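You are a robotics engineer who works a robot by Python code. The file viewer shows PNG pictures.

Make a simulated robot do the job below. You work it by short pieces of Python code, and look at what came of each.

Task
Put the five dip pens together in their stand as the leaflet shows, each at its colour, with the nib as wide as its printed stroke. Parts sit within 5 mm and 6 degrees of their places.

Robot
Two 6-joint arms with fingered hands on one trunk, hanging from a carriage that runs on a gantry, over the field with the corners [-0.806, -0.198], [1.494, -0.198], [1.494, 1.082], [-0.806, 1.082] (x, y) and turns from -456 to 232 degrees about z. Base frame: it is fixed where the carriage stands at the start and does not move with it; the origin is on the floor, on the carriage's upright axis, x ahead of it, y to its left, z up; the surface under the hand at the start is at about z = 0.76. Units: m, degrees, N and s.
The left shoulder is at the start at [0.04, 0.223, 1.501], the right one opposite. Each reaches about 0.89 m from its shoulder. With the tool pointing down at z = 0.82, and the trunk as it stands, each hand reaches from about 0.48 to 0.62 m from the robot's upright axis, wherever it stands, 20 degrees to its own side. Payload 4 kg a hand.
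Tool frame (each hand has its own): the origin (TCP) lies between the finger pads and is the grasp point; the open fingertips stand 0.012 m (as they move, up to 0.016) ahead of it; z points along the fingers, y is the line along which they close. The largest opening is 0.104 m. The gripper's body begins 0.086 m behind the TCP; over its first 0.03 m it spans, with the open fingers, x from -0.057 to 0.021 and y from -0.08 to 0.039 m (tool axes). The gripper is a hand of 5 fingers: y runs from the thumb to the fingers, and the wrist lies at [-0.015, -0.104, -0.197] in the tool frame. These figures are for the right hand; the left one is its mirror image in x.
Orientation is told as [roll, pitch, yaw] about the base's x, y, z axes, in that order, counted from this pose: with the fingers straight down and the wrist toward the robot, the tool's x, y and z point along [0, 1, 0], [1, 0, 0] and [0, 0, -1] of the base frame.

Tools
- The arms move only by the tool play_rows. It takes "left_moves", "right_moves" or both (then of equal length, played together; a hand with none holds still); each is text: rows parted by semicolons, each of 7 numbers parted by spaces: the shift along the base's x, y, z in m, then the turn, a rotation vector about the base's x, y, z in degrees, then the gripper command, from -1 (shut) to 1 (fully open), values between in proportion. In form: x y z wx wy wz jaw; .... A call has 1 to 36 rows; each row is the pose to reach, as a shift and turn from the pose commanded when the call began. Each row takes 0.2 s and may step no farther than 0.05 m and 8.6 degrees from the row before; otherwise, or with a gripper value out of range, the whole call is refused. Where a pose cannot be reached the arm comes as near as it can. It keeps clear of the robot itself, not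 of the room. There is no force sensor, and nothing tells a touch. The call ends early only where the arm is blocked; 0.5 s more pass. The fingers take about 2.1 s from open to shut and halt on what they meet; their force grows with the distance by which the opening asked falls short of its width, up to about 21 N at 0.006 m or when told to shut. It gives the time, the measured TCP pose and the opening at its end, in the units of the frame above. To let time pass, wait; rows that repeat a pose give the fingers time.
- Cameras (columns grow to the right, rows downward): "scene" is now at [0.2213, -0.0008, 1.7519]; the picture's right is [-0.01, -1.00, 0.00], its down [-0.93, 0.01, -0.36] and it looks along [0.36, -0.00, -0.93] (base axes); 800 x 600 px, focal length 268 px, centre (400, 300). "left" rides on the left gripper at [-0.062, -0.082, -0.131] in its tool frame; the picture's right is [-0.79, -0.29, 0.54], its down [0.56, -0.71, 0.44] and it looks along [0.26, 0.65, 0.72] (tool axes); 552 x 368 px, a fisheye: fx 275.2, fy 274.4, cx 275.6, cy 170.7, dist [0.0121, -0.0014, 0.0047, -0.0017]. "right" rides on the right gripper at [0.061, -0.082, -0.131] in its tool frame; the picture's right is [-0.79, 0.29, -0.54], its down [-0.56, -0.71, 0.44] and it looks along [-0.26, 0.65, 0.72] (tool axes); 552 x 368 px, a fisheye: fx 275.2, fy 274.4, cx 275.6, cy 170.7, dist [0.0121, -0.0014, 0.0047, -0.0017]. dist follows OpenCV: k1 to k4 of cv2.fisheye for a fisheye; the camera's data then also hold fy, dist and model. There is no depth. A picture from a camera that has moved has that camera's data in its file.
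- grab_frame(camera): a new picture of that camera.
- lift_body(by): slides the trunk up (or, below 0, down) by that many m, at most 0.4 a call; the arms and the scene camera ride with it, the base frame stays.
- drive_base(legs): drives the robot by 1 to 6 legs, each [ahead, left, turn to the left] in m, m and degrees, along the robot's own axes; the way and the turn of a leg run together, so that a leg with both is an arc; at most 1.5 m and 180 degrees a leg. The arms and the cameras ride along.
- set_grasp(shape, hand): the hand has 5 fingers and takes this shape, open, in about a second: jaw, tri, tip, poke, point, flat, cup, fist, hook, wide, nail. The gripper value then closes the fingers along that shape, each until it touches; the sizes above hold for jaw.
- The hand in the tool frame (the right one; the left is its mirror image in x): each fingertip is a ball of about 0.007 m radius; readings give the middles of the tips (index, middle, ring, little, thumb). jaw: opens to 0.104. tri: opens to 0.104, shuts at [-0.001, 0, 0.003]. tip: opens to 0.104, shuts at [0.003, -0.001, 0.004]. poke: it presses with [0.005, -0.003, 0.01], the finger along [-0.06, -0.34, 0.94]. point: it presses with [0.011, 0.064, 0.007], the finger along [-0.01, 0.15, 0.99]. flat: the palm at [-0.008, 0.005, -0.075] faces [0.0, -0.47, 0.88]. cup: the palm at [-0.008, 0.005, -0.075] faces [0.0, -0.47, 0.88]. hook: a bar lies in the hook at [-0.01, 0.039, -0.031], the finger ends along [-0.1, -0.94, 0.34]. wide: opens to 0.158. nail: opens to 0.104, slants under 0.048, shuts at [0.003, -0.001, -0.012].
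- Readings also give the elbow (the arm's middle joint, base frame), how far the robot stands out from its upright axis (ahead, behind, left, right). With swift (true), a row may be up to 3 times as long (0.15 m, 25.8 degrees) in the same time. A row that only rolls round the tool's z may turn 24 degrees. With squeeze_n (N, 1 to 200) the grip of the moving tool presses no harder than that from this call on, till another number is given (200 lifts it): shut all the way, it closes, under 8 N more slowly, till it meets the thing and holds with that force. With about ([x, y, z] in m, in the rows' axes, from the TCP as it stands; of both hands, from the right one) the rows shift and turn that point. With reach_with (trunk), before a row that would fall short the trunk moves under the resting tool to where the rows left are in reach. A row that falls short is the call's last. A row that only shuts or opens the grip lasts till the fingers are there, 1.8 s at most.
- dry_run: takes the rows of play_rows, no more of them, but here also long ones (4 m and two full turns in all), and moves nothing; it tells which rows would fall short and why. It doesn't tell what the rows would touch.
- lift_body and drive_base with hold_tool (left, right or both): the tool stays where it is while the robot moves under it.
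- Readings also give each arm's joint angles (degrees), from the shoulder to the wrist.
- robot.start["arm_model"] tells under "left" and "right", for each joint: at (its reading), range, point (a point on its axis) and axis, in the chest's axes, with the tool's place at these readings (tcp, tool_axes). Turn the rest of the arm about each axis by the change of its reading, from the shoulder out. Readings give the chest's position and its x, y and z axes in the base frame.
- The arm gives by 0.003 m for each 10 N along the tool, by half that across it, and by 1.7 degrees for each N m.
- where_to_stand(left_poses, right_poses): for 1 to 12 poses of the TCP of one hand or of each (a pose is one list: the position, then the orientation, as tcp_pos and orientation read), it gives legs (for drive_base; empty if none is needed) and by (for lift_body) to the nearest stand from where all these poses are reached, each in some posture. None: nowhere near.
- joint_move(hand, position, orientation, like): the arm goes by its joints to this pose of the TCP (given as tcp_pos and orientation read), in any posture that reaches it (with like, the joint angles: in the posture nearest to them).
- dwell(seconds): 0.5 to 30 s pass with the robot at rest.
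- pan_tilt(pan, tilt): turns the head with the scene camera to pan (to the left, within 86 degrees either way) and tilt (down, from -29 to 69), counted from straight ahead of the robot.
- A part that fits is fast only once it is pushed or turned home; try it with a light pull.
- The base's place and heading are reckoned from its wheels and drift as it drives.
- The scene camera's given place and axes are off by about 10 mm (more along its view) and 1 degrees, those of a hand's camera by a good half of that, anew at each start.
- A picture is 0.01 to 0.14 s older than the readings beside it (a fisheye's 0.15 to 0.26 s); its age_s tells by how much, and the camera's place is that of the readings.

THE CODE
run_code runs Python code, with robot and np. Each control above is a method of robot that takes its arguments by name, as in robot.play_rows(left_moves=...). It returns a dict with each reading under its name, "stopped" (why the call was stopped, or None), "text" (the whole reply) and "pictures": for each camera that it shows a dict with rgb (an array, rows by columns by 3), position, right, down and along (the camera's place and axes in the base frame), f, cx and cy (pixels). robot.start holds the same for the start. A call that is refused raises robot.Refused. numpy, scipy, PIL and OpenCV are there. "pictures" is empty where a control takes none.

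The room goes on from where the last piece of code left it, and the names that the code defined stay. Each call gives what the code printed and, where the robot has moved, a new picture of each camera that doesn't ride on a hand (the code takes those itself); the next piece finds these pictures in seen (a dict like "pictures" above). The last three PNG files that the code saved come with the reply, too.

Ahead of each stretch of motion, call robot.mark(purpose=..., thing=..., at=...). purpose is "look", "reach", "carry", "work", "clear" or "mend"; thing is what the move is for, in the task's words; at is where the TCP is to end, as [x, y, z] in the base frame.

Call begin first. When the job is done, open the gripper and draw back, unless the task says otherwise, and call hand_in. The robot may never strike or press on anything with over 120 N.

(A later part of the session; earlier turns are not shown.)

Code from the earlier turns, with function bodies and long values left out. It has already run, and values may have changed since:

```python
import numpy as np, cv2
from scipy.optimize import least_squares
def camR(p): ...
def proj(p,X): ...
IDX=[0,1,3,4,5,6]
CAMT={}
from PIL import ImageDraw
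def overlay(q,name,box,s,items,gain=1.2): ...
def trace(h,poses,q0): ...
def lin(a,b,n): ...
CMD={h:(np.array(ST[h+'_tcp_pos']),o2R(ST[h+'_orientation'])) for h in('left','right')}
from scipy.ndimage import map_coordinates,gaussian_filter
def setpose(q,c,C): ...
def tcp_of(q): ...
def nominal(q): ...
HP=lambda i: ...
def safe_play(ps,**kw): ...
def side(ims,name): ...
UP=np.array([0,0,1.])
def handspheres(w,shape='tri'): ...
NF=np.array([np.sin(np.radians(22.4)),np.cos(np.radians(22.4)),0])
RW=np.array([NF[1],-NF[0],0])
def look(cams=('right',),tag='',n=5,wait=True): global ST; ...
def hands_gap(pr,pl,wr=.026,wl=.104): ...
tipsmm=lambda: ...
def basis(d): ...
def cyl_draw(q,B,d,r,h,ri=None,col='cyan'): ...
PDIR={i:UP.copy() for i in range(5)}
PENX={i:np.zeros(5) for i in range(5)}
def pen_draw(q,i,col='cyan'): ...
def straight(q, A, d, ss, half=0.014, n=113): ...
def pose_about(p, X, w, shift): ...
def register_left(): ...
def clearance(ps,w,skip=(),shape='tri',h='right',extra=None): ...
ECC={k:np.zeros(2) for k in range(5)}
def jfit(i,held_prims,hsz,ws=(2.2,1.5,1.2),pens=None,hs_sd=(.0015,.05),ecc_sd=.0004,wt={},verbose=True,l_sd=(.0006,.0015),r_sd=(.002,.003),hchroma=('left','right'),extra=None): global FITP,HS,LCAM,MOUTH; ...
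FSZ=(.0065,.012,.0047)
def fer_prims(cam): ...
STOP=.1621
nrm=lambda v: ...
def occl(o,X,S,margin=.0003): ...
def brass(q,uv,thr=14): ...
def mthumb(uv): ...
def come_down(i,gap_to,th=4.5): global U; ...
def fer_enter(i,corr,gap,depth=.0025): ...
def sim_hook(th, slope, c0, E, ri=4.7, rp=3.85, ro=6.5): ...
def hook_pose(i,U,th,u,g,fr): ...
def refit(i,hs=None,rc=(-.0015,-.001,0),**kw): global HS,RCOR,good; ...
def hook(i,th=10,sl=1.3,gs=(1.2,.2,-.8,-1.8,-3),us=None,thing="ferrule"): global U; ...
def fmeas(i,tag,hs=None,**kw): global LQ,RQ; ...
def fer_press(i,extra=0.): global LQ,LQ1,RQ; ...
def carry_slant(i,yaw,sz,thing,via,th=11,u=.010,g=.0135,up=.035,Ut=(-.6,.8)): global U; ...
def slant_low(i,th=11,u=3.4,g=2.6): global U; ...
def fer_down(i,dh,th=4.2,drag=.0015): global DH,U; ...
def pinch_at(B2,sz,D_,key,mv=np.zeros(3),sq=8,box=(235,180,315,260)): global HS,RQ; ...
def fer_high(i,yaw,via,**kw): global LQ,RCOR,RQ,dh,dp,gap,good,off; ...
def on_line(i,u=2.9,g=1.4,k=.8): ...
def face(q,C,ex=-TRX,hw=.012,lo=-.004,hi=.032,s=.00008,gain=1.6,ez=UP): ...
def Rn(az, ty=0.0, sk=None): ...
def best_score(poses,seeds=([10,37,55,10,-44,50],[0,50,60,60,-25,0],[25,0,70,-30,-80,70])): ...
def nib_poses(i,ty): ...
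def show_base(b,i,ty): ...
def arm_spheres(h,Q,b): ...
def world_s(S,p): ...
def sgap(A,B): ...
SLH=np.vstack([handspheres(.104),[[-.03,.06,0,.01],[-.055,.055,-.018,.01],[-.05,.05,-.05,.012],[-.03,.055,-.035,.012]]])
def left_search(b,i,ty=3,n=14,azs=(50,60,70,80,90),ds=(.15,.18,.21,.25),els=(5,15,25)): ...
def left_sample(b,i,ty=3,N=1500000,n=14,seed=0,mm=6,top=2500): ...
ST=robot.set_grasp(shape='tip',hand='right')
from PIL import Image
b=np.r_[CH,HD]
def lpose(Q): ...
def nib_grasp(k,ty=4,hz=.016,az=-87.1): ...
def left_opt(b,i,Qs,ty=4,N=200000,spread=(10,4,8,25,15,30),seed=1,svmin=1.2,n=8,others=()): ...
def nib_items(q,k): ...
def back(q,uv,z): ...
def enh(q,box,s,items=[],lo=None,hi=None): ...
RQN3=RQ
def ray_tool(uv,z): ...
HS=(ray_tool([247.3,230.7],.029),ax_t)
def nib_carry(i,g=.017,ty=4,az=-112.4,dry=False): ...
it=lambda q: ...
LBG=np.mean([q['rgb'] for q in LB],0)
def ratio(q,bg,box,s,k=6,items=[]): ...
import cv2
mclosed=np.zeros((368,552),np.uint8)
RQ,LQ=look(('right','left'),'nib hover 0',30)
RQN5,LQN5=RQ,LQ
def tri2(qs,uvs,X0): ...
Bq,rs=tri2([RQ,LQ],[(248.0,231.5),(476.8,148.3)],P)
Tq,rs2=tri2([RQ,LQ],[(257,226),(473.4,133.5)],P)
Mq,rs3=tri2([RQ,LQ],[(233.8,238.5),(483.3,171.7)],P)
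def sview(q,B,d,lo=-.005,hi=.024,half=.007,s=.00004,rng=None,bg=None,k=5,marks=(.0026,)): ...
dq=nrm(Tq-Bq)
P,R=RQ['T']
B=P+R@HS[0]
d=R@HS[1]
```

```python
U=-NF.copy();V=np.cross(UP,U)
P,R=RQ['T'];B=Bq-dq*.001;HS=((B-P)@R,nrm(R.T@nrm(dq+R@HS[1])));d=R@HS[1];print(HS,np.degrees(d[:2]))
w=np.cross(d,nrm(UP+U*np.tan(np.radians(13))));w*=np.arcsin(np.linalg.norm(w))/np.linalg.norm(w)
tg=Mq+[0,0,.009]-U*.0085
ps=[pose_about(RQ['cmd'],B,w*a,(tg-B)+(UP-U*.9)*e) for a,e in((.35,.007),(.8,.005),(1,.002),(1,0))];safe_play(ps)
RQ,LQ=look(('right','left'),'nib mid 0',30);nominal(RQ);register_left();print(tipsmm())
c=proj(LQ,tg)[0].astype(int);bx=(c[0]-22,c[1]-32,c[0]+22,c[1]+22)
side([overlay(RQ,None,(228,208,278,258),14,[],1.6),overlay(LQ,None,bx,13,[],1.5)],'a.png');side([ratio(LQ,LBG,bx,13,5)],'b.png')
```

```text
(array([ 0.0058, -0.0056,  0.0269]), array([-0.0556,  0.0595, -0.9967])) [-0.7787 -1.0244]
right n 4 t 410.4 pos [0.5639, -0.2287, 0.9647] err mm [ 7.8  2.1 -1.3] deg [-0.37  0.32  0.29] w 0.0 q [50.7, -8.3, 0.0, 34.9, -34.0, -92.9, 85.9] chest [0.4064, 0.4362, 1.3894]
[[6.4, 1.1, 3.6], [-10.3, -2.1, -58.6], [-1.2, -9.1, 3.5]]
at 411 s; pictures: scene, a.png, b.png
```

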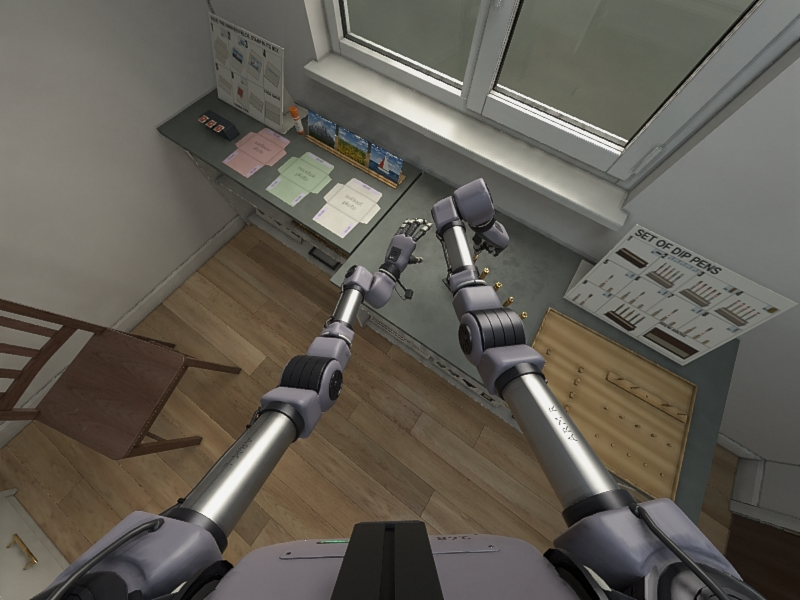

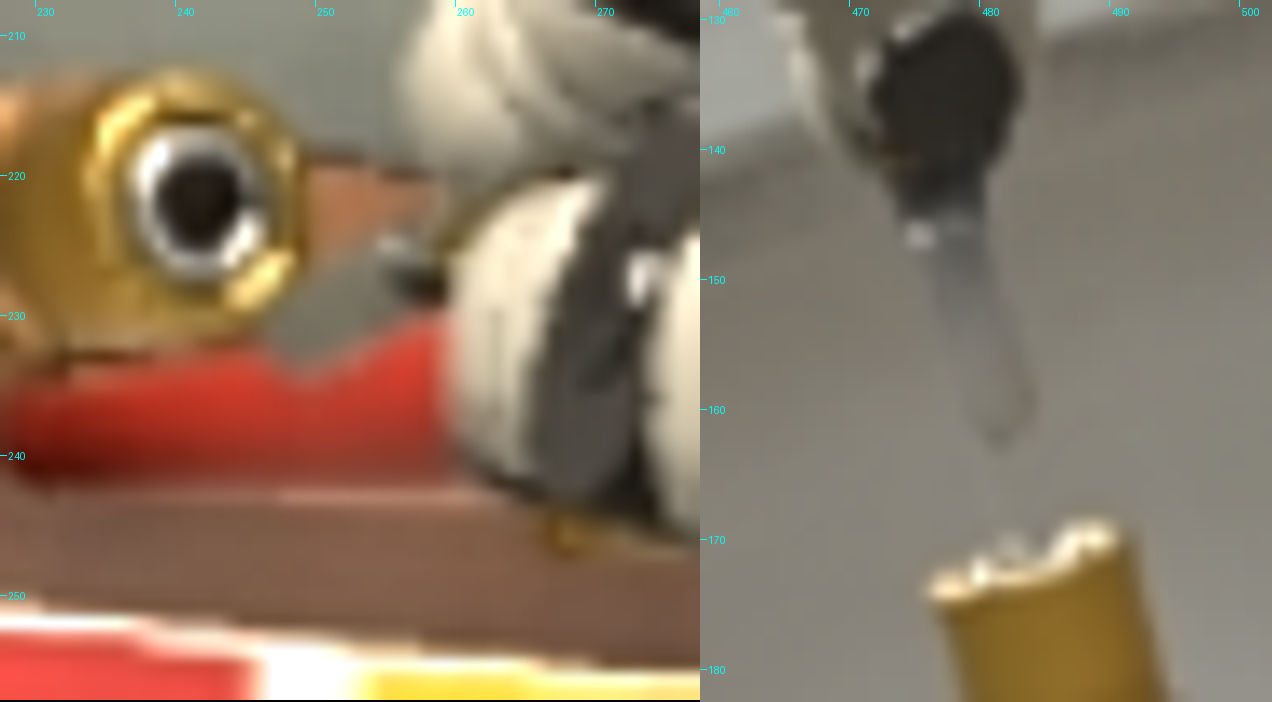

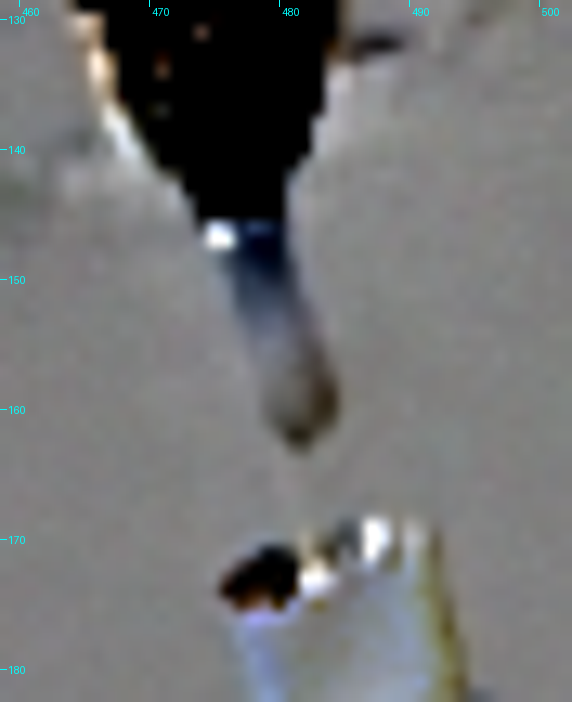

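```python
RQN6,LQN6=RQ,LQ
NSZ=(.0024,.0135);REND=.0021
def nib_prims(cam): return [('s',np.arange(.001,.0105,.0007),NSZ[0]),('r',0,REND,'near' if cam=='right' else 'far')]
def nib_draw(q,B,d): return cyl_draw(q,B,d,NSZ[0],NSZ[1])
mthumb_tri=mthumb;mthumb=lambda uv:uv[:,0]<257.5
PENX[0]=np.array([.0002,0,.018,-.003,0.]);ECC[0]=np.zeros(2);RCOR=np.array([-.0004,-.002,0])
P,R=tcp_of(RQ);setpose(RQ,P+RCOR+R@CAMT['right'][0],R@CAMT['right'][1])
Mq,rs3=tri2([RQ,LQ],[(241.7,221.6),(483.3,171.7)],P);Bq,rs=tri2([RQ,LQ],[(249.3,231.2),(481.8,162)],P);print(Mq,rs3,Bq,rs,(Bq-P-RCOR)@R*1000,HS)
side([sview(LQ,Bq,R@HS[1],bg=LBG,k=5,marks=(.0024,)),sview(RQ,Bq,R@HS[1],k=.9,lo=-.008,hi=.021,marks=(.0024,))],'b.png')
```

```text
[ 0.5674 -0.2328  0.929 ] [-0.1974 -0.0066  0.1671 -0.1493] [ 0.5693 -0.2254  0.9381] [-0.9403 -0.0426  0.7779 -0.7458] [ 4.4167 -3.9997 27.1278] (array([ 0.0058, -0.0056,  0.0269]), array([-0.0556,  0.0595, -0.9967]))
at 411 s; pictures: b.png
```

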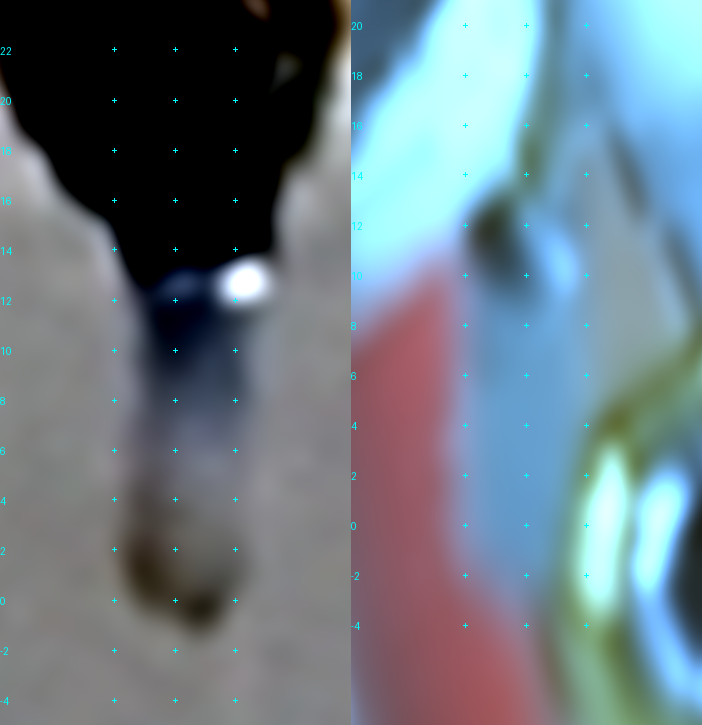

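```python
NSZ=(.0024,.014);REND=.0019
def boost(q,bg,i,k=4):
    if 'raw' not in q: q['raw']=q['rgb'].copy()
    a=(q['raw']+4)/(bg+4);top=HP(i)+[0,0,STOP-.04];c=proj(q,top+[0,0,.015])[0].astype(int);m=np.median(a[max(0,c[1]-15):c[1]+15,max(0,c[0]-30):c[0]+30],axis=(0,1))
    p0,p1=proj(q,[top+[0,0,.003],top+[0,0,.013]]);e=nrm(p1-p0);Y,X=np.mgrid[:368,:552];s=((X-p0[0])*e[0]+(Y-p0[1])*e[1]);wgt=np.clip(s/1.5+.5,0,1)*(np.hypot(X-c[0],Y-c[1])<32)
    q['rgb']=q['raw']*(1-wgt[...,None])+wgt[...,None]*np.clip(125*(1+k*(a/m-1)),0,255)
def nview(i,name='a.png'):
    O=FITP[2];it=lambda q:nib_draw(q,*O['h'])+cyl_draw(q,O['g'][0]+.116*O['g'][1],O['g'][1],.008,.034)+cyl_draw(q,MOUTH-.0115*PDIR[i],PDIR[i],FSZ[0],.0115,.0027,col='magenta')
    ims=[]
    for q,s_,hw in((RQ,14,26),(LQ,14,26)):
        c=proj(q,(MOUTH+O['h'][0])/2)[0].astype(int);bx=(c[0]-hw,c[1]-hw,c[0]+hw,c[1]+hw);a=overlay(q,None,bx,s_,it(q),1.5);D_=ImageDraw.Draw(a)
        for u,v in(q['obs']+.5-bx[:2])*s_: D_.ellipse([u-1.5,v-1.5,u+1.5,v+1.5],fill='blue')
        ims.append(a)
    side(ims,name)
def nrep(i):
    O=FITP[2];B,d=O['h'];v=B-MOUTH;g=v@PDIR[i];o=v-g*PDIR[i];print('   g %.2f u %.2f side %.2f'%(g*1000,-o@U*1000,o@V*1000),'| pen top',((MOUTH-HP(i))[:2]*1000).round(1),'tilt U,V',np.degrees([d@U,d@V]).round(1));return g,-o@U,o@V
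boost(LQ,LBG,0)
d=R@HS[1];HS=((Bq-d*.001-P-RCOR)@R,HS[1])
for it_ in range(2):
    jfit(0,nib_prims,NSZ,ws=(2,1.4,1.2),pens=[0],hs_sd=(.001,.04),ecc_sd=.00005,hchroma=(),l_sd=(.0005,.002));nrep(0);RCOR=FITP[0]['r'][:3]
nview(0);print({k:np.round(v*1000,1) for k,v in FITP[0].items()})
```

```text
offset mm [2.51 7.97] gap 8.7 tilt part [ -0.7 -12.7] pen [ 0.8 -0.4] | in hand [ 3.3 -2.8 31.2] [-0.3  1.3] | cam [ 1.1 -2.5  3.3] ecc [ 0.1  -0.42] top [-0.03] n [('rg', 48), ('rm', 46), ('rh', 33), ('lg', 49), ('lm', 16), ('lh', 37)] res 0.81
   g 8.67 u 8.33 side -0.72 | pen top [ 1.8 -0.9] tilt U,V [12.   4.2]
  offset mm [2.48 8.  ] gap 8.5 tilt part [  0.3 -12.3] pen [ 0.6 -0.3] | in hand [ 2.9 -2.3 32.3] [0.1 0.2] | cam [ 1.4 -2.4  4.3] ecc [ 0.14 -0.48] top [-0.03] n [('rg', 48), ('rm', 46), ('rh', 33), ('lg', 49), ('lm', 16), ('lh', 37)] res 0.78
   g 8.55 u 8.34 side -0.75 | pen top [ 1.5 -0.7] tilt U,V [11.2  5. ]
{'r': array([ 1.4, -2.4,  4.3,  0.7,  9.3, -0.8]), 'l': array([-0.2,  0.2,  0. , -0.3, -2.2, -0.7]), 'h': array([-0.4,  0.6,  1.1, 14.7, 12.2]), 'e': array([ 0. , -0.1]), 'st': array([-0.]), 'p0': array([ 0.1, -0.1, 11.1, -5.6, -0.1])}
at 411 s; pictures: a.png
```

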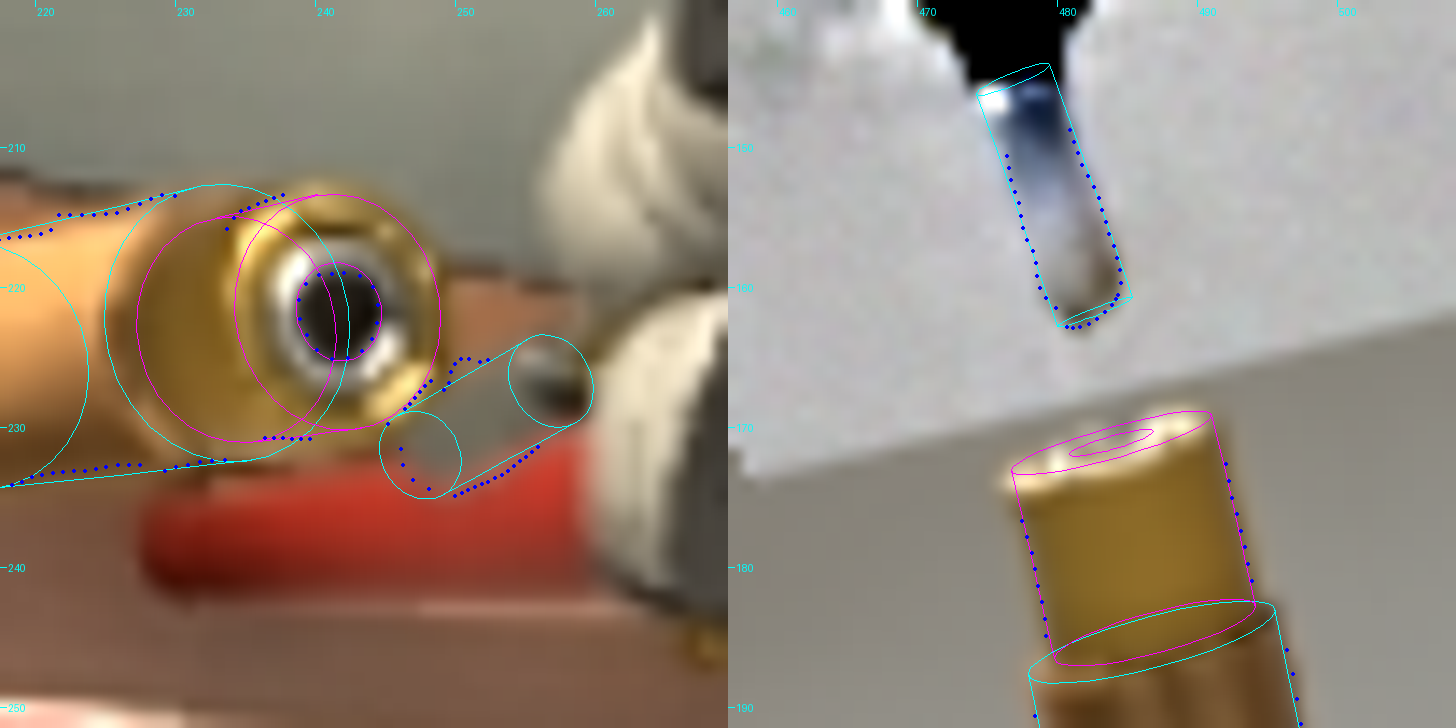

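```python
def setU(i):
    global U,V
    d=FITP[2]['h'][1];U=nrm((d-PDIR[i])*[1,1,0]);V=np.cross(UP,U)
def nmeas(i,tag,n=20,pred=None,**kw):
    global RQ,LQ,RCOR
    RQ,LQ=look(('right','left'),tag,n);nominal(RQ);register_left();boost(LQ,LBG,i);return nfit(i,**kw)
def nfit(i,**kw):
    global RCOR
    a=dict(ws=(2.5,1.6,1.2),pens=[i],hs_sd=(.00005,.002),ecc_sd=.00005,hchroma=(),l_sd=(.0002,.001),wt={('r','h'):0});a.update(kw)
    jfit(i,nib_prims,NSZ,**a);RCOR=FITP[0]['r'][:3];nview(i);return nrep(i)
def nmove(i,pts,k=1.):
    # pts: (g,u) in mm along the slant; side error is taken out by k
    B=FITP[2]['h'][0];s=(B-MOUTH)@V*(1-k);e0=np.array(ST['right_tcp_pos'])-CMD['right'][0]
    ps=[(RQ['cmd'][0]+MOUTH+PDIR[i]*g*.001-U*u*.001+V*s-B,RQ['cmd'][1]) for g,u in pts]
    safe_play(ps,quiet=True);print('lag',((np.array(ST['right_tcp_pos'])-CMD['right'][0]-e0)*1000).round(1))
setU(0);nrep(0);HS_N=HS
nmove(0,[(6.3,6.8),(4,4.6),(2.6,3.2)])
nmeas(0,'nib low 0')
```

```text
g 8.55 u 8.06 side 2.27 | pen top [ 1.5 -0.7] tilt U,V [12.3  0.6]
lag [-2.8 -0.  -0.6]
  offset mm [-0.72  2.75] gap 1.5 tilt part [  0.3 -12.3] pen [ 0.5 -0.4] | in hand [ 3.  -2.3 32.3] [0.1 0.2] | cam [ 3.  -2.6  3.9] ecc [ 0.18 -0.48] top [0.05] n [('rg', 48), ('rm', 18), ('rh', 33), ('lg', 49), ('lm', 16), ('lh', 37)] res 0.6
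   g 1.46 u 2.73 side -0.79 | pen top [ 1.4 -0.5] tilt U,V [12.2  0.6]
at 412 s; pictures: scene, a.png
```

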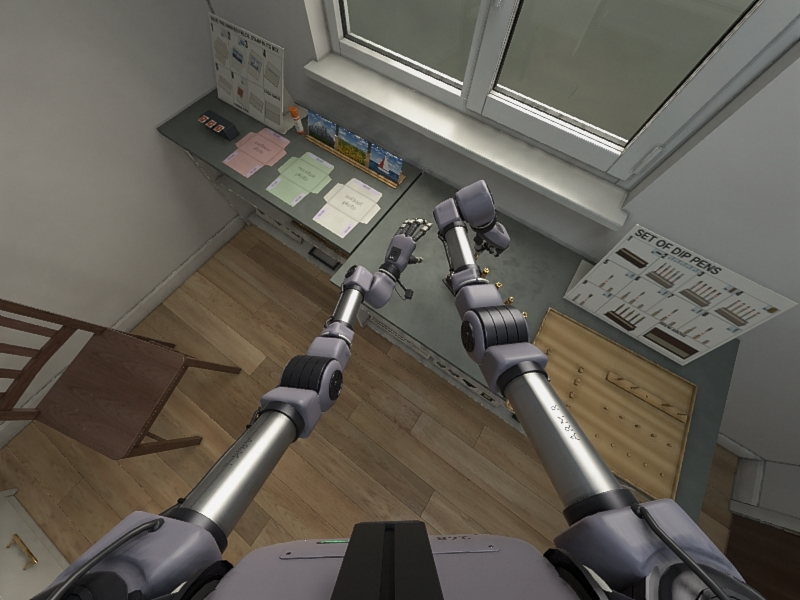

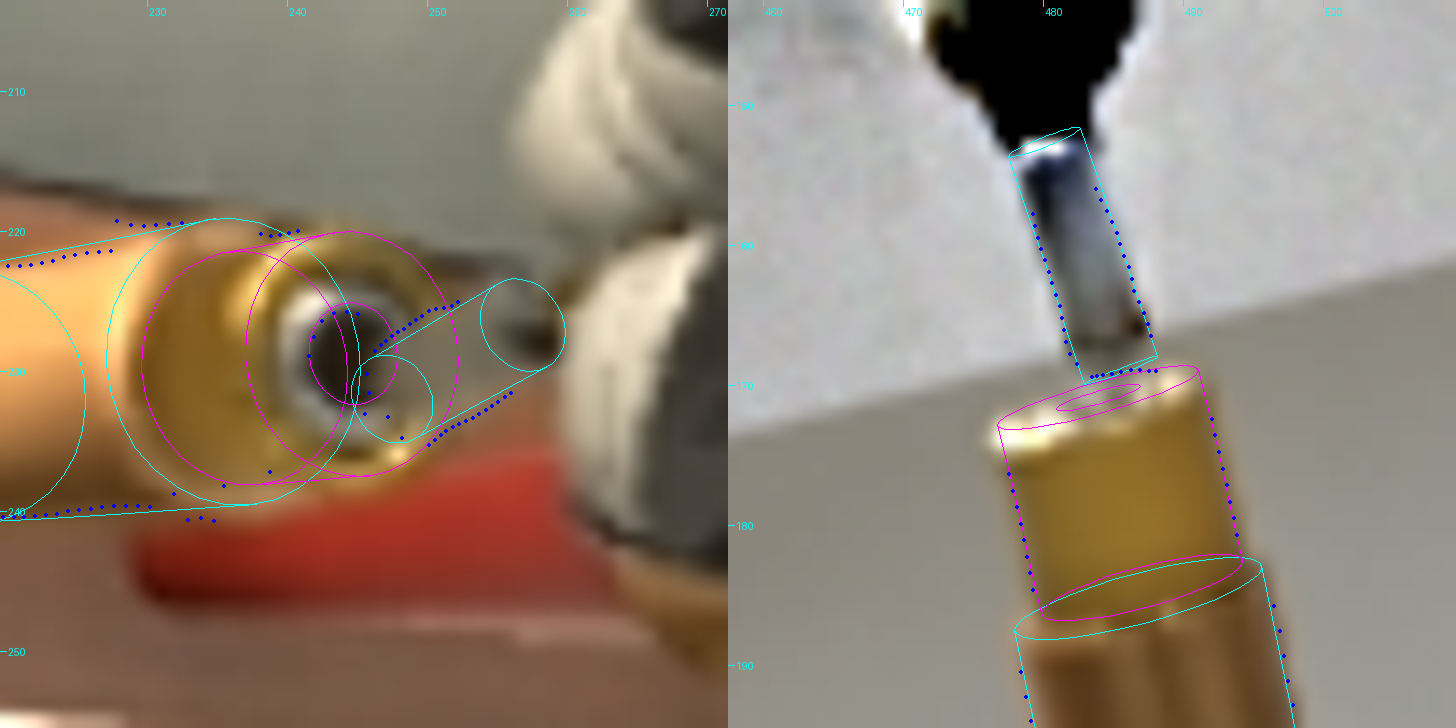

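```python
RQN7,LQN7=RQ,LQ
raw=lambda q:q.get('raw',q['rgb'])
def align(A,B,pts,d0,f=lambda x:x,rad=3,gain=True):
    # shift d so that B(pts+d) matches A(pts)
    A=f(A.astype(float));B=f(B.astype(float));smp=lambda I,p:np.stack([map_coordinates(I[...,c],[p[:,1],p[:,0]],order=3,mode='nearest') for c in range(I.shape[2])],-1)
    x0,y0=(pts.min(0)-16).astype(int).clip(0);x1,y1=(pts.max(0)+16).astype(int);o=np.round(d0).astype(int);o=np.maximum(o,[-x0,-y0]);A=A[y0:y1,x0:x1];B=B[y0+o[1]:y1+o[1],x0+o[0]:x1+o[0]];p=pts-[x0,y0];a=smp(A,p)
    def res(d):
        b_=smp(B,p+d-o);g=(a.mean()/b_.mean()) if gain else 1;return (b_*g-a).ravel()/6
    best=min(((np.abs(res(d0+[u,v])).mean(),u,v) for u in np.arange(-rad,rad+.1,.5) for v in np.arange(-rad,rad+.1,.5)))
    s=least_squares(res,d0+np.array(best[1:]),loss='soft_l1',diff_step=None,x_scale=1,jac='3-point');return s.x,np.abs(s.fun).mean()*6
def disc(c,r,r0=0):
    Y,X=np.mgrid[int(c[1]-r-1):int(c[1]+r+2),int(c[0]-r-1):int(c[0]+r+2)];p=np.c_[X.ravel(),Y.ravel()].astype(float);d=np.linalg.norm(p-c,axis=1);return p[(d<=r)&(d>=r0)]
def darkc(q,c,r=4.2):
    for _ in range(4):
        g=np.arange(-r,r+.01,.2);X,Y=np.meshgrid(g,g);m=np.hypot(X,Y)<r;p=np.c_[X[m],Y[m]]+c;I=map_coordinates(raw(q).astype(float).mean(2),[p[:,1],p[:,0]],order=3);lo=I.min();w=np.clip((lo+45-I)/20,0,1);c=(p*w[:,None]).sum(0)/w.sum()
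    return c,np.sqrt(w.sum()*.04/np.pi)
mR6,r6=darkc(RQN6,np.array([241.7,221.6]));print(mR6,r6,darkc(RQN5,np.array([233.8,238.5])))
def segd(p,a,b): t=np.clip(((p-a)@(b-a))/((b-a)@(b-a)),0,1);return np.linalg.norm(p-a-t[:,None]*(b-a),axis=1)
bR=np.array([248.2,231.9]);tR=np.array([257,226.5])
for rr,r0 in((10,0),(6,0),(10,6)):
    pts=disc(mR6,rr,r0);d0=np.array([2.8,7.5]);pts=pts[(segd(pts,bR,tR)>4.8)&(segd(pts+d0,bR,tR)>4.8)]
    d_,e_=align(raw(RQN6),raw(RQN7),pts,d0,f=lambda x:np.sqrt(np.maximum(x,0))*12,rad=1.5);print(rr,r0,len(pts),d_+mR6,e_)
# left: dark thumb tip and blade
pts=disc(np.array([477,140.]),9);d_,e_=align(np.minimum(raw(LQN6),100),np.minimum(raw(LQN7),100),pts,np.array([3,7.5]),gain=False);print(d_,e_)
pts=disc(np.array([477,146.]),6);d_,e_=align(np.minimum(raw(LQN6),125),np.minimum(raw(LQN7),125),pts,np.array([3,7.5]),gain=False);print(d_,e_)
pts=disc(np.array([486,182.]),13);d_,e_=align(raw(LQN6),raw(LQN7),pts[pts[:,1]>176],np.array([0,0.]));print(d_,e_)
side([overlay({'rgb':raw(q)},None,(465,128,500,185),13,[],1.5) for q in(LQN6,LQN7)]+[overlay(RQN7,None,(232,214,266,244),20,[],1.6)],'a.png')
```

```text
[241.9096 221.986 ] 2.9571091907494513 (array([233.9781, 238.6901]), np.float64(2.866266149187565))
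10 0 201 [244.3801 229.0567] 8.03530631447731
6 0 65 [244.4661 229.168 ] 7.467157738634157
10 6 136 [244.3572 228.6109] 7.428889969140773
[3.092  7.1348] 5.021788185448008
[2.886  7.0155] 5.672531566292436
[0.0527 0.0562] 1.1748006714488346
at 412 s; pictures: a.png
```

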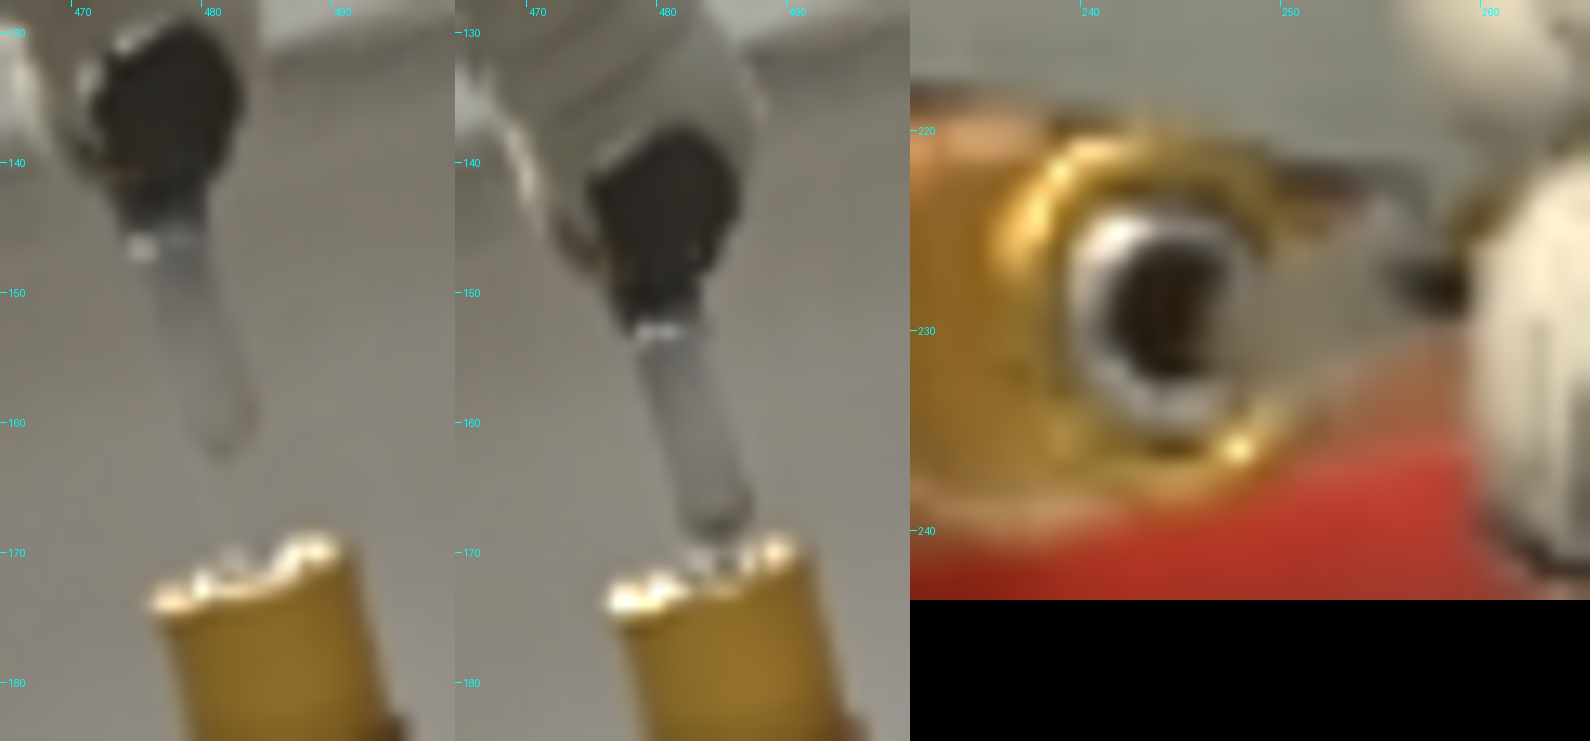

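```python
def jac(q,X): return np.array([(proj(q,X+e*1e-3)[0]-proj(q,X)[0]) for e in np.eye(3)]).T
def offs(i,bR,mR,bL,mL,walong=.3):
    JR,JL=jac(RQ,MOUTH),jac(LQ,MOUTH);a=nrm(JR@FITP[2]['h'][1]);W=np.array([[-a[1],a[0]],a*walong])
    A=np.vstack([W@JR,JL]);y=np.r_[W@(np.array(bR)-mR),np.array(bL)-mL];x=np.linalg.lstsq(A,y,rcond=None)[0]
    print('g %.2f u %.2f side %.2f'%(x[2],-x@U,x@V),'res',(A@x-y).round(2));return x/1000
print(jac(RQ,MOUTH),jac(LQ,MOUTH))
for bR_ in((248.3,231.7),(247.5,232),(249,231.2)): x=offs(0,bR_,np.array([244.45,229.15]),(485.2,168.85),np.array([483.7,171.2]))
x=offs(0,(248.3,231.7),np.array([244.45,229.15]),(485.5,168.6),np.array([483.9,170.9]))
print(U,V)
```

```text
[[-1.1129  0.341   0.7128]
 [ 0.3329  1.3055 -0.0904]] [[-1.0011  0.4822 -0.2723]
 [ 0.3384  0.0341 -1.1865]]
g 1.87 u 2.55 side -0.91 res [-0.04 -0.24  0.07 -0.07]
g 1.83 u 2.49 side -0.85 res [-0. -0.  0. -0.]
g 1.88 u 2.44 side -1.02 res [-0.08 -0.44  0.13 -0.12]
g 1.80 u 2.55 side -0.98 res [-0.04 -0.23  0.07 -0.06]
[-0.0267 -0.9996 -0.    ] [ 0.9996 -0.0267  0.    ]
at 412 s; pictures: none, as the robot has not moved
```

```python
REF=dict(R=RQN6,mR=mR6,L=LQN6,bL=np.array([482.3,161.7]),mL=np.array([483.8,171.1]),bR=np.array([248.1,231.8]),tR=tR,dark=np.array([477,141.]))
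def dmeas(i,tag,xp,n=20,new=True):
    # xp: expected offset of the shank's end from the mouth
    global RQ,LQ,XO
    if new: RQ,LQ=look(('right','left'),tag,n)
    P,R=tcp_of(RQ);setpose(RQ,P+RCOR+R@CAMT['right'][0],R@CAMT['right'][1]);register_left();RQ['T']=(P+RCOR,R);JR,JL=jac(RQ,MOUTH),jac(LQ,MOUTH)
    pts=disc(REF['mL']+nrm(JL@-UP)*11,12);pts=pts[(pts-REF['mL'])@nrm(JL@-UP)>4.5];dm,e0=align(raw(REF['L']),raw(LQ),pts,np.zeros(2),rad=4);mL=REF['mL']+dm
    pts=disc(REF['dark'],8.5);db,e1=align(np.minimum(raw(REF['L']),105),np.minimum(raw(LQ),105),pts,mL+JL@xp*1000-REF['bL'],gain=False);bL=REF['bL']+db
    d0=REF['bR']-JR@xp*1000-REF['mR']
    for rad in(2.5,.5):
        pts=disc(REF['mR'],9.5);pts=pts[(segd(pts,REF['bR'],REF['tR'])>4.6)&(segd(pts+d0,REF['bR'],REF['tR'])>4.6)];d0,e2=align(raw(REF['R']),raw(RQ),pts,d0,f=lambda x:np.sqrt(np.maximum(x,0))*12,rad=rad)
    mR=REF['mR']+d0;print('mR',mR.round(2),'bL',bL.round(2),'pen shift L',dm.round(2),'err',np.round([e0,e1,e2],1));XO=offs(i,REF['bR'],mR,bL,mL)
    circ=lambda q,c,r,d:(lambda b1,b2:c+(np.outer(np.cos(np.linspace(0,6.3,40)),b1)+np.outer(np.sin(np.linspace(0,6.3,40)),b2))*r@jac(q,MOUTH).T)(*basis(d));d=R@HS[1]
    ims=[]
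    for q,m_,b_ in((RQ,mR,REF['bR']),(LQ,mL,bL)):
        c=m_.astype(int);t_=b_+jac(q,MOUTH)@d*14;ims.append(overlay({'rgb':raw(q)},None,(c[0]-20,c[1]-(20 if q is RQ else 30),c[0]+24,c[1]+(24 if q is RQ else 14)),16,[(circ(q,m_,3.85,UP),'magenta'),(circ(q,m_,6.5,UP),'magenta'),(circ(q,b_,2.4,d),'cyan'),(circ(q,t_,2.4,d),'cyan')],1.5))
    side(ims,'a.png');return XO
def dmove(pts,k=1.,quiet=True):
    e0=np.array(ST['right_tcp_pos'])-CMD['right'][0];p0=CMD['right'];s=XO@V*(1-k)
    ps=[(p0[0]+UP*g*.001-U*u*.001+V*s-XO,p0[1]) for g,u in pts];safe_play(ps,quiet=True);print('lag',((np.array(ST['right_tcp_pos'])-CMD['right'][0]-e0)*1000).round(1));g,u=pts[-1];return UP*g*.001-U*u*.001+V*s
dmeas(0,'',x,new=False)
xp=dmove([(1.3,1.6)]);dmeas(0,'nib low 0',xp)
```

```text
mR [244.38 229.09] bL [485.37 168.75] pen shift L [0.06 0.05] err [1.2 4.4 8. ]
g 1.91 u 2.62 side -0.89 res [-0.04 -0.19  0.06 -0.05]
lag [ 0.2 -1.1 -0.1]
mR [246.11 229.71] bL [484.14 169.4 ] pen shift L [0.09 0.04] err [1.3 3.7 7.2]
g 1.59 u 1.82 side 0.10 res [-0.02 -0.13  0.04 -0.04]
at 413 s; pictures: scene, a.png
```

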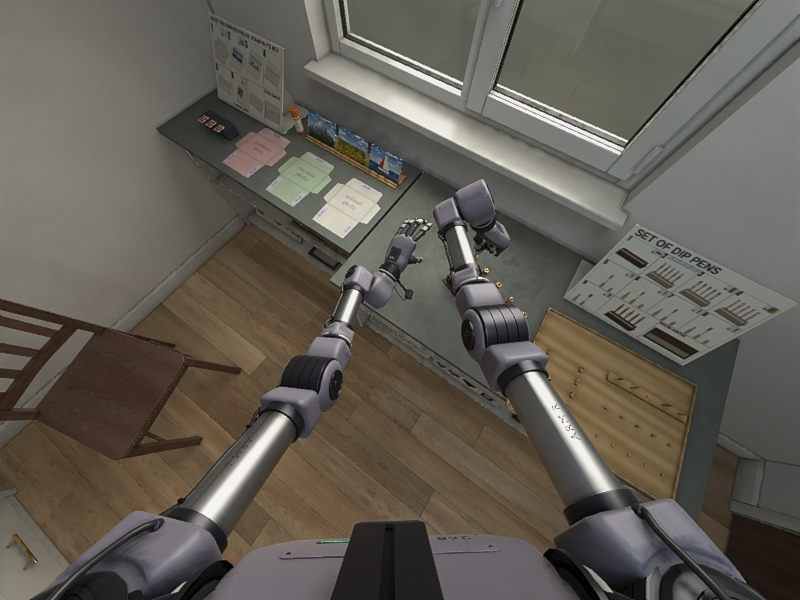

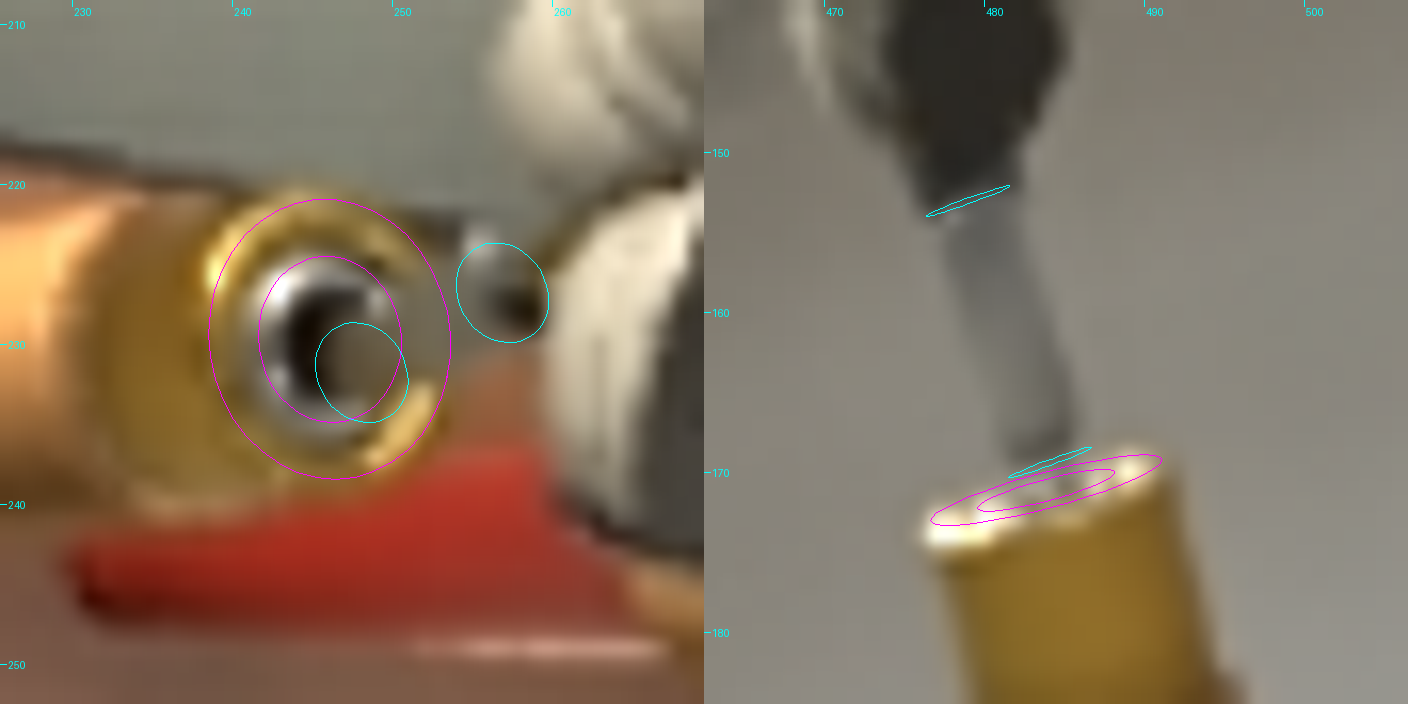

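```python
robot.mark(purpose="work",thing="1 mm nib",at=list(np.array(ST['right_tcp_pos'])-[0,0,.012]))
xp=dmove([(.9,.9),(.2,.15),(-.6,-.45),(-1.5,-.8),(-2.5,-.9)]);dmeas(0,'nib hook 0',xp*[0,0,1]);print(tipsmm())
```

```text
lag [ 0.8 -0.8 -0.8]
mR [249.73 230.56] bL [484.47 175.09] pen shift L [-0.87 -0.  ] err [ 2.5  5.3 10.2]
g -3.36 u 0.94 side -0.22 res [-0.02 -0.11  0.03 -0.03]
[[6.3, 2.0, 4.6], [-10.3, -2.1, -58.6], [-1.2, -9.1, 3.5]]
at 415 s; pictures: scene, a.png
```

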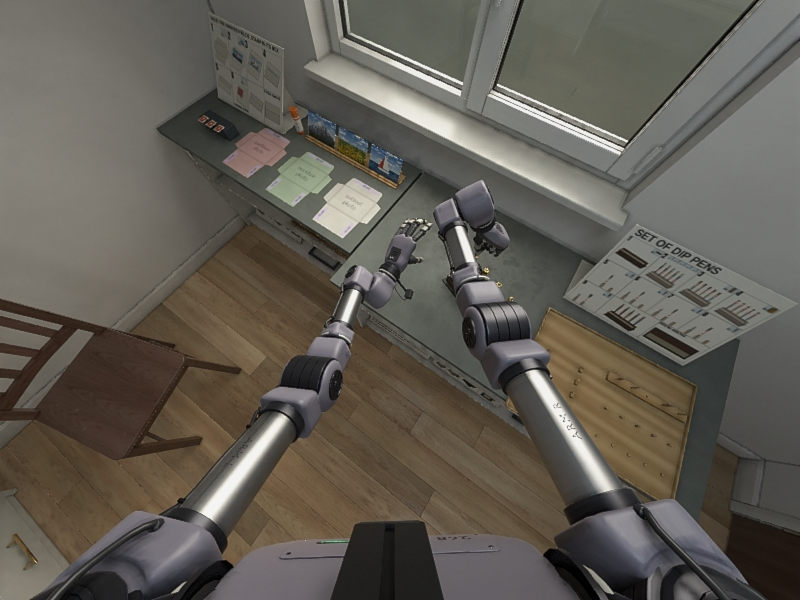

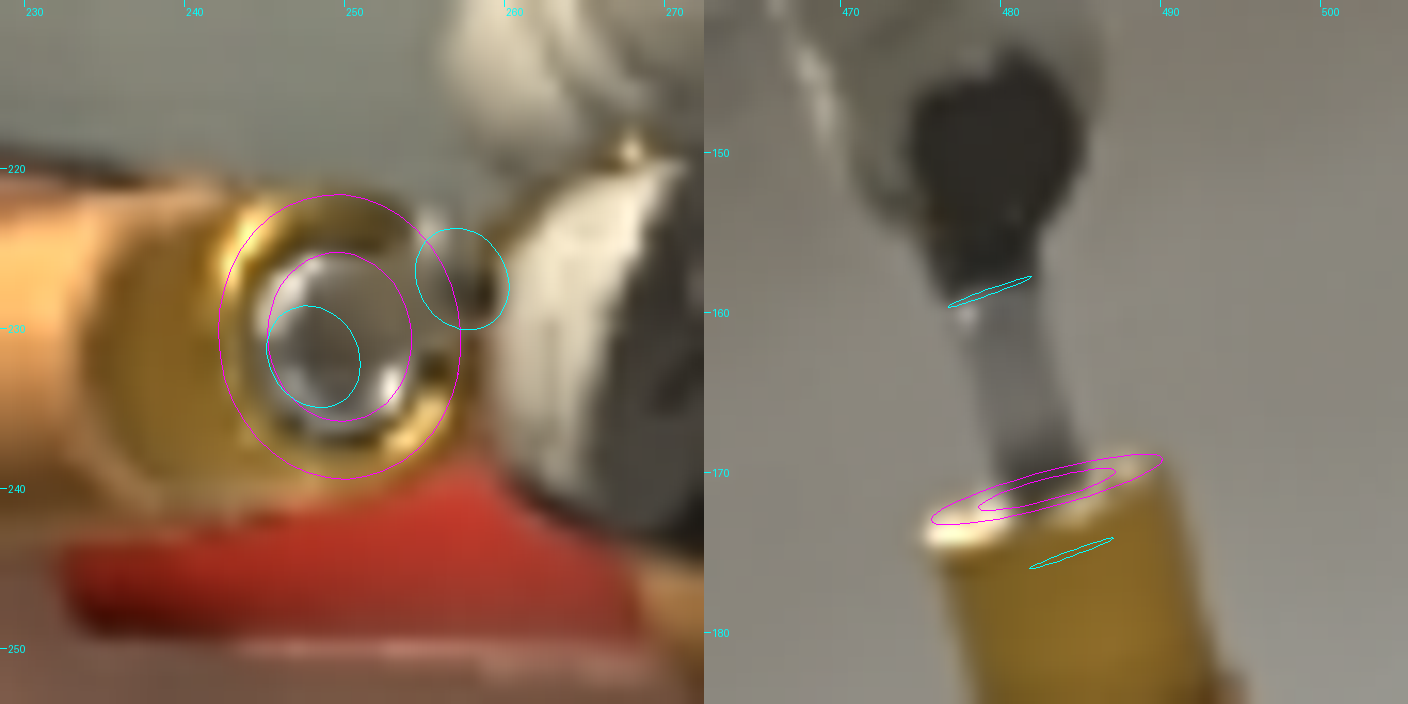

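```python
P,R=RQ['T'];d=R@HS[1];Mn=MOUTH+[.0009,-.0004,0];print((Mn-HP(0))*1000,np.degrees(d[:2]))
w=np.cross(d,UP)*.9;p0=CMD['right'];sh=(HP(0)-Mn)*[1,1,0]+[0,.0008,0];e0=np.array(ST['right_tcp_pos'])-p0[0]
ps=[pose_about(p0,Mn,w*a,sh*a+[0,0,-z]) for a,z in((.3,.0008),(.7,.002),(1,.0035),(1,.005))]
safe_play(ps,quiet=True);print('lag',((np.array(ST['right_tcp_pos'])-CMD['right'][0]-e0)*1000).round(1),tipsmm())
def both_view(i,tag,name='a.png',n=12):
    global RQ,LQ
    RQ,LQ=look(('right','left'),tag,n);P,R=tcp_of(RQ);setpose(RQ,P+RCOR+R@CAMT['right'][0],R@CAMT['right'][1]);register_left();RQ['T']=(P+RCOR,R);c=proj(LQ,HP(i)+[0,0,STOP-.04])[0].astype(int)
    side([overlay(RQ,None,(225,200,285,255),13,[],1.5),overlay(LQ,None,(c[0]-22,c[1]-32,c[0]+22,c[1]+23),13,[(proj(LQ,HP(i)+np.outer([.1,.15],UP)),'cyan')],1.5)],name)
both_view(0,'nib down 0')
```

```text
[  2.29    -0.8652 122.1325] [ -0.1967 -12.2536]
lag [-1.   1.1  0.9] [[6.3, 2.0, 4.6], [-10.3, -2.1, -58.6], [-1.2, -9.1, 3.5]]
at 417 s; pictures: scene, a.png
```

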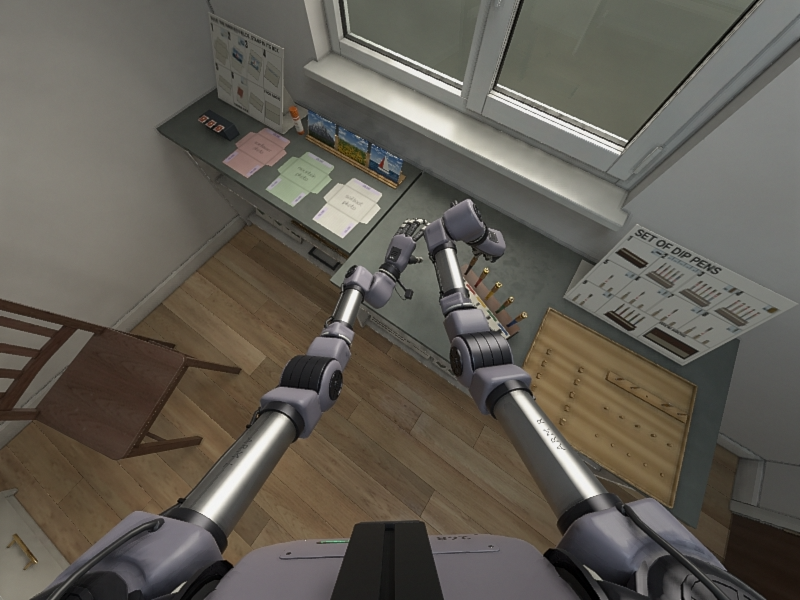

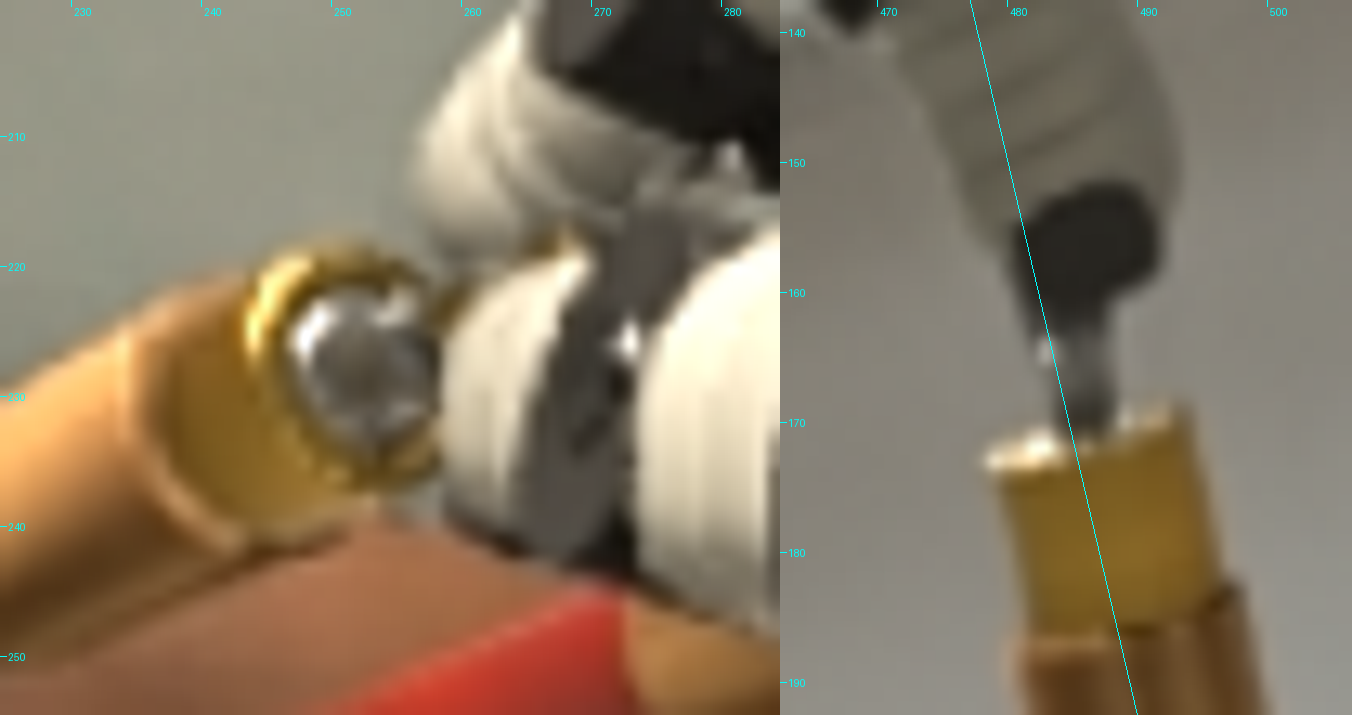

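```python
RQN8,LQN8=RQ,LQ
Mn=HP(0)+[0,0,STOP-.04];w=np.cross(UP,RW)*np.radians(5);p0=CMD['right'];sh=RW*.0004;e0=np.array(ST['right_tcp_pos'])-p0[0]
print(proj(RQ,Mn))
ps=[pose_about(p0,Mn,w*a,sh*a+[0,0,-z]) for a,z in((.6,.0005),(1,.0018),(1,.0035))]
safe_play(ps,quiet=True);print('lag',((np.array(ST['right_tcp_pos'])-CMD['right'][0]-e0)*1000).round(1),tipsmm())
both_view(0,'nib down 0')
```

```text
[[252.6508 231.5292]]
lag [ 0.3 -0.4  1.7] [[6.3, 2.0, 4.6], [-10.3, -2.1, -58.6], [-1.2, -9.1, 3.5]]
at 418 s; pictures: scene, a.png
```

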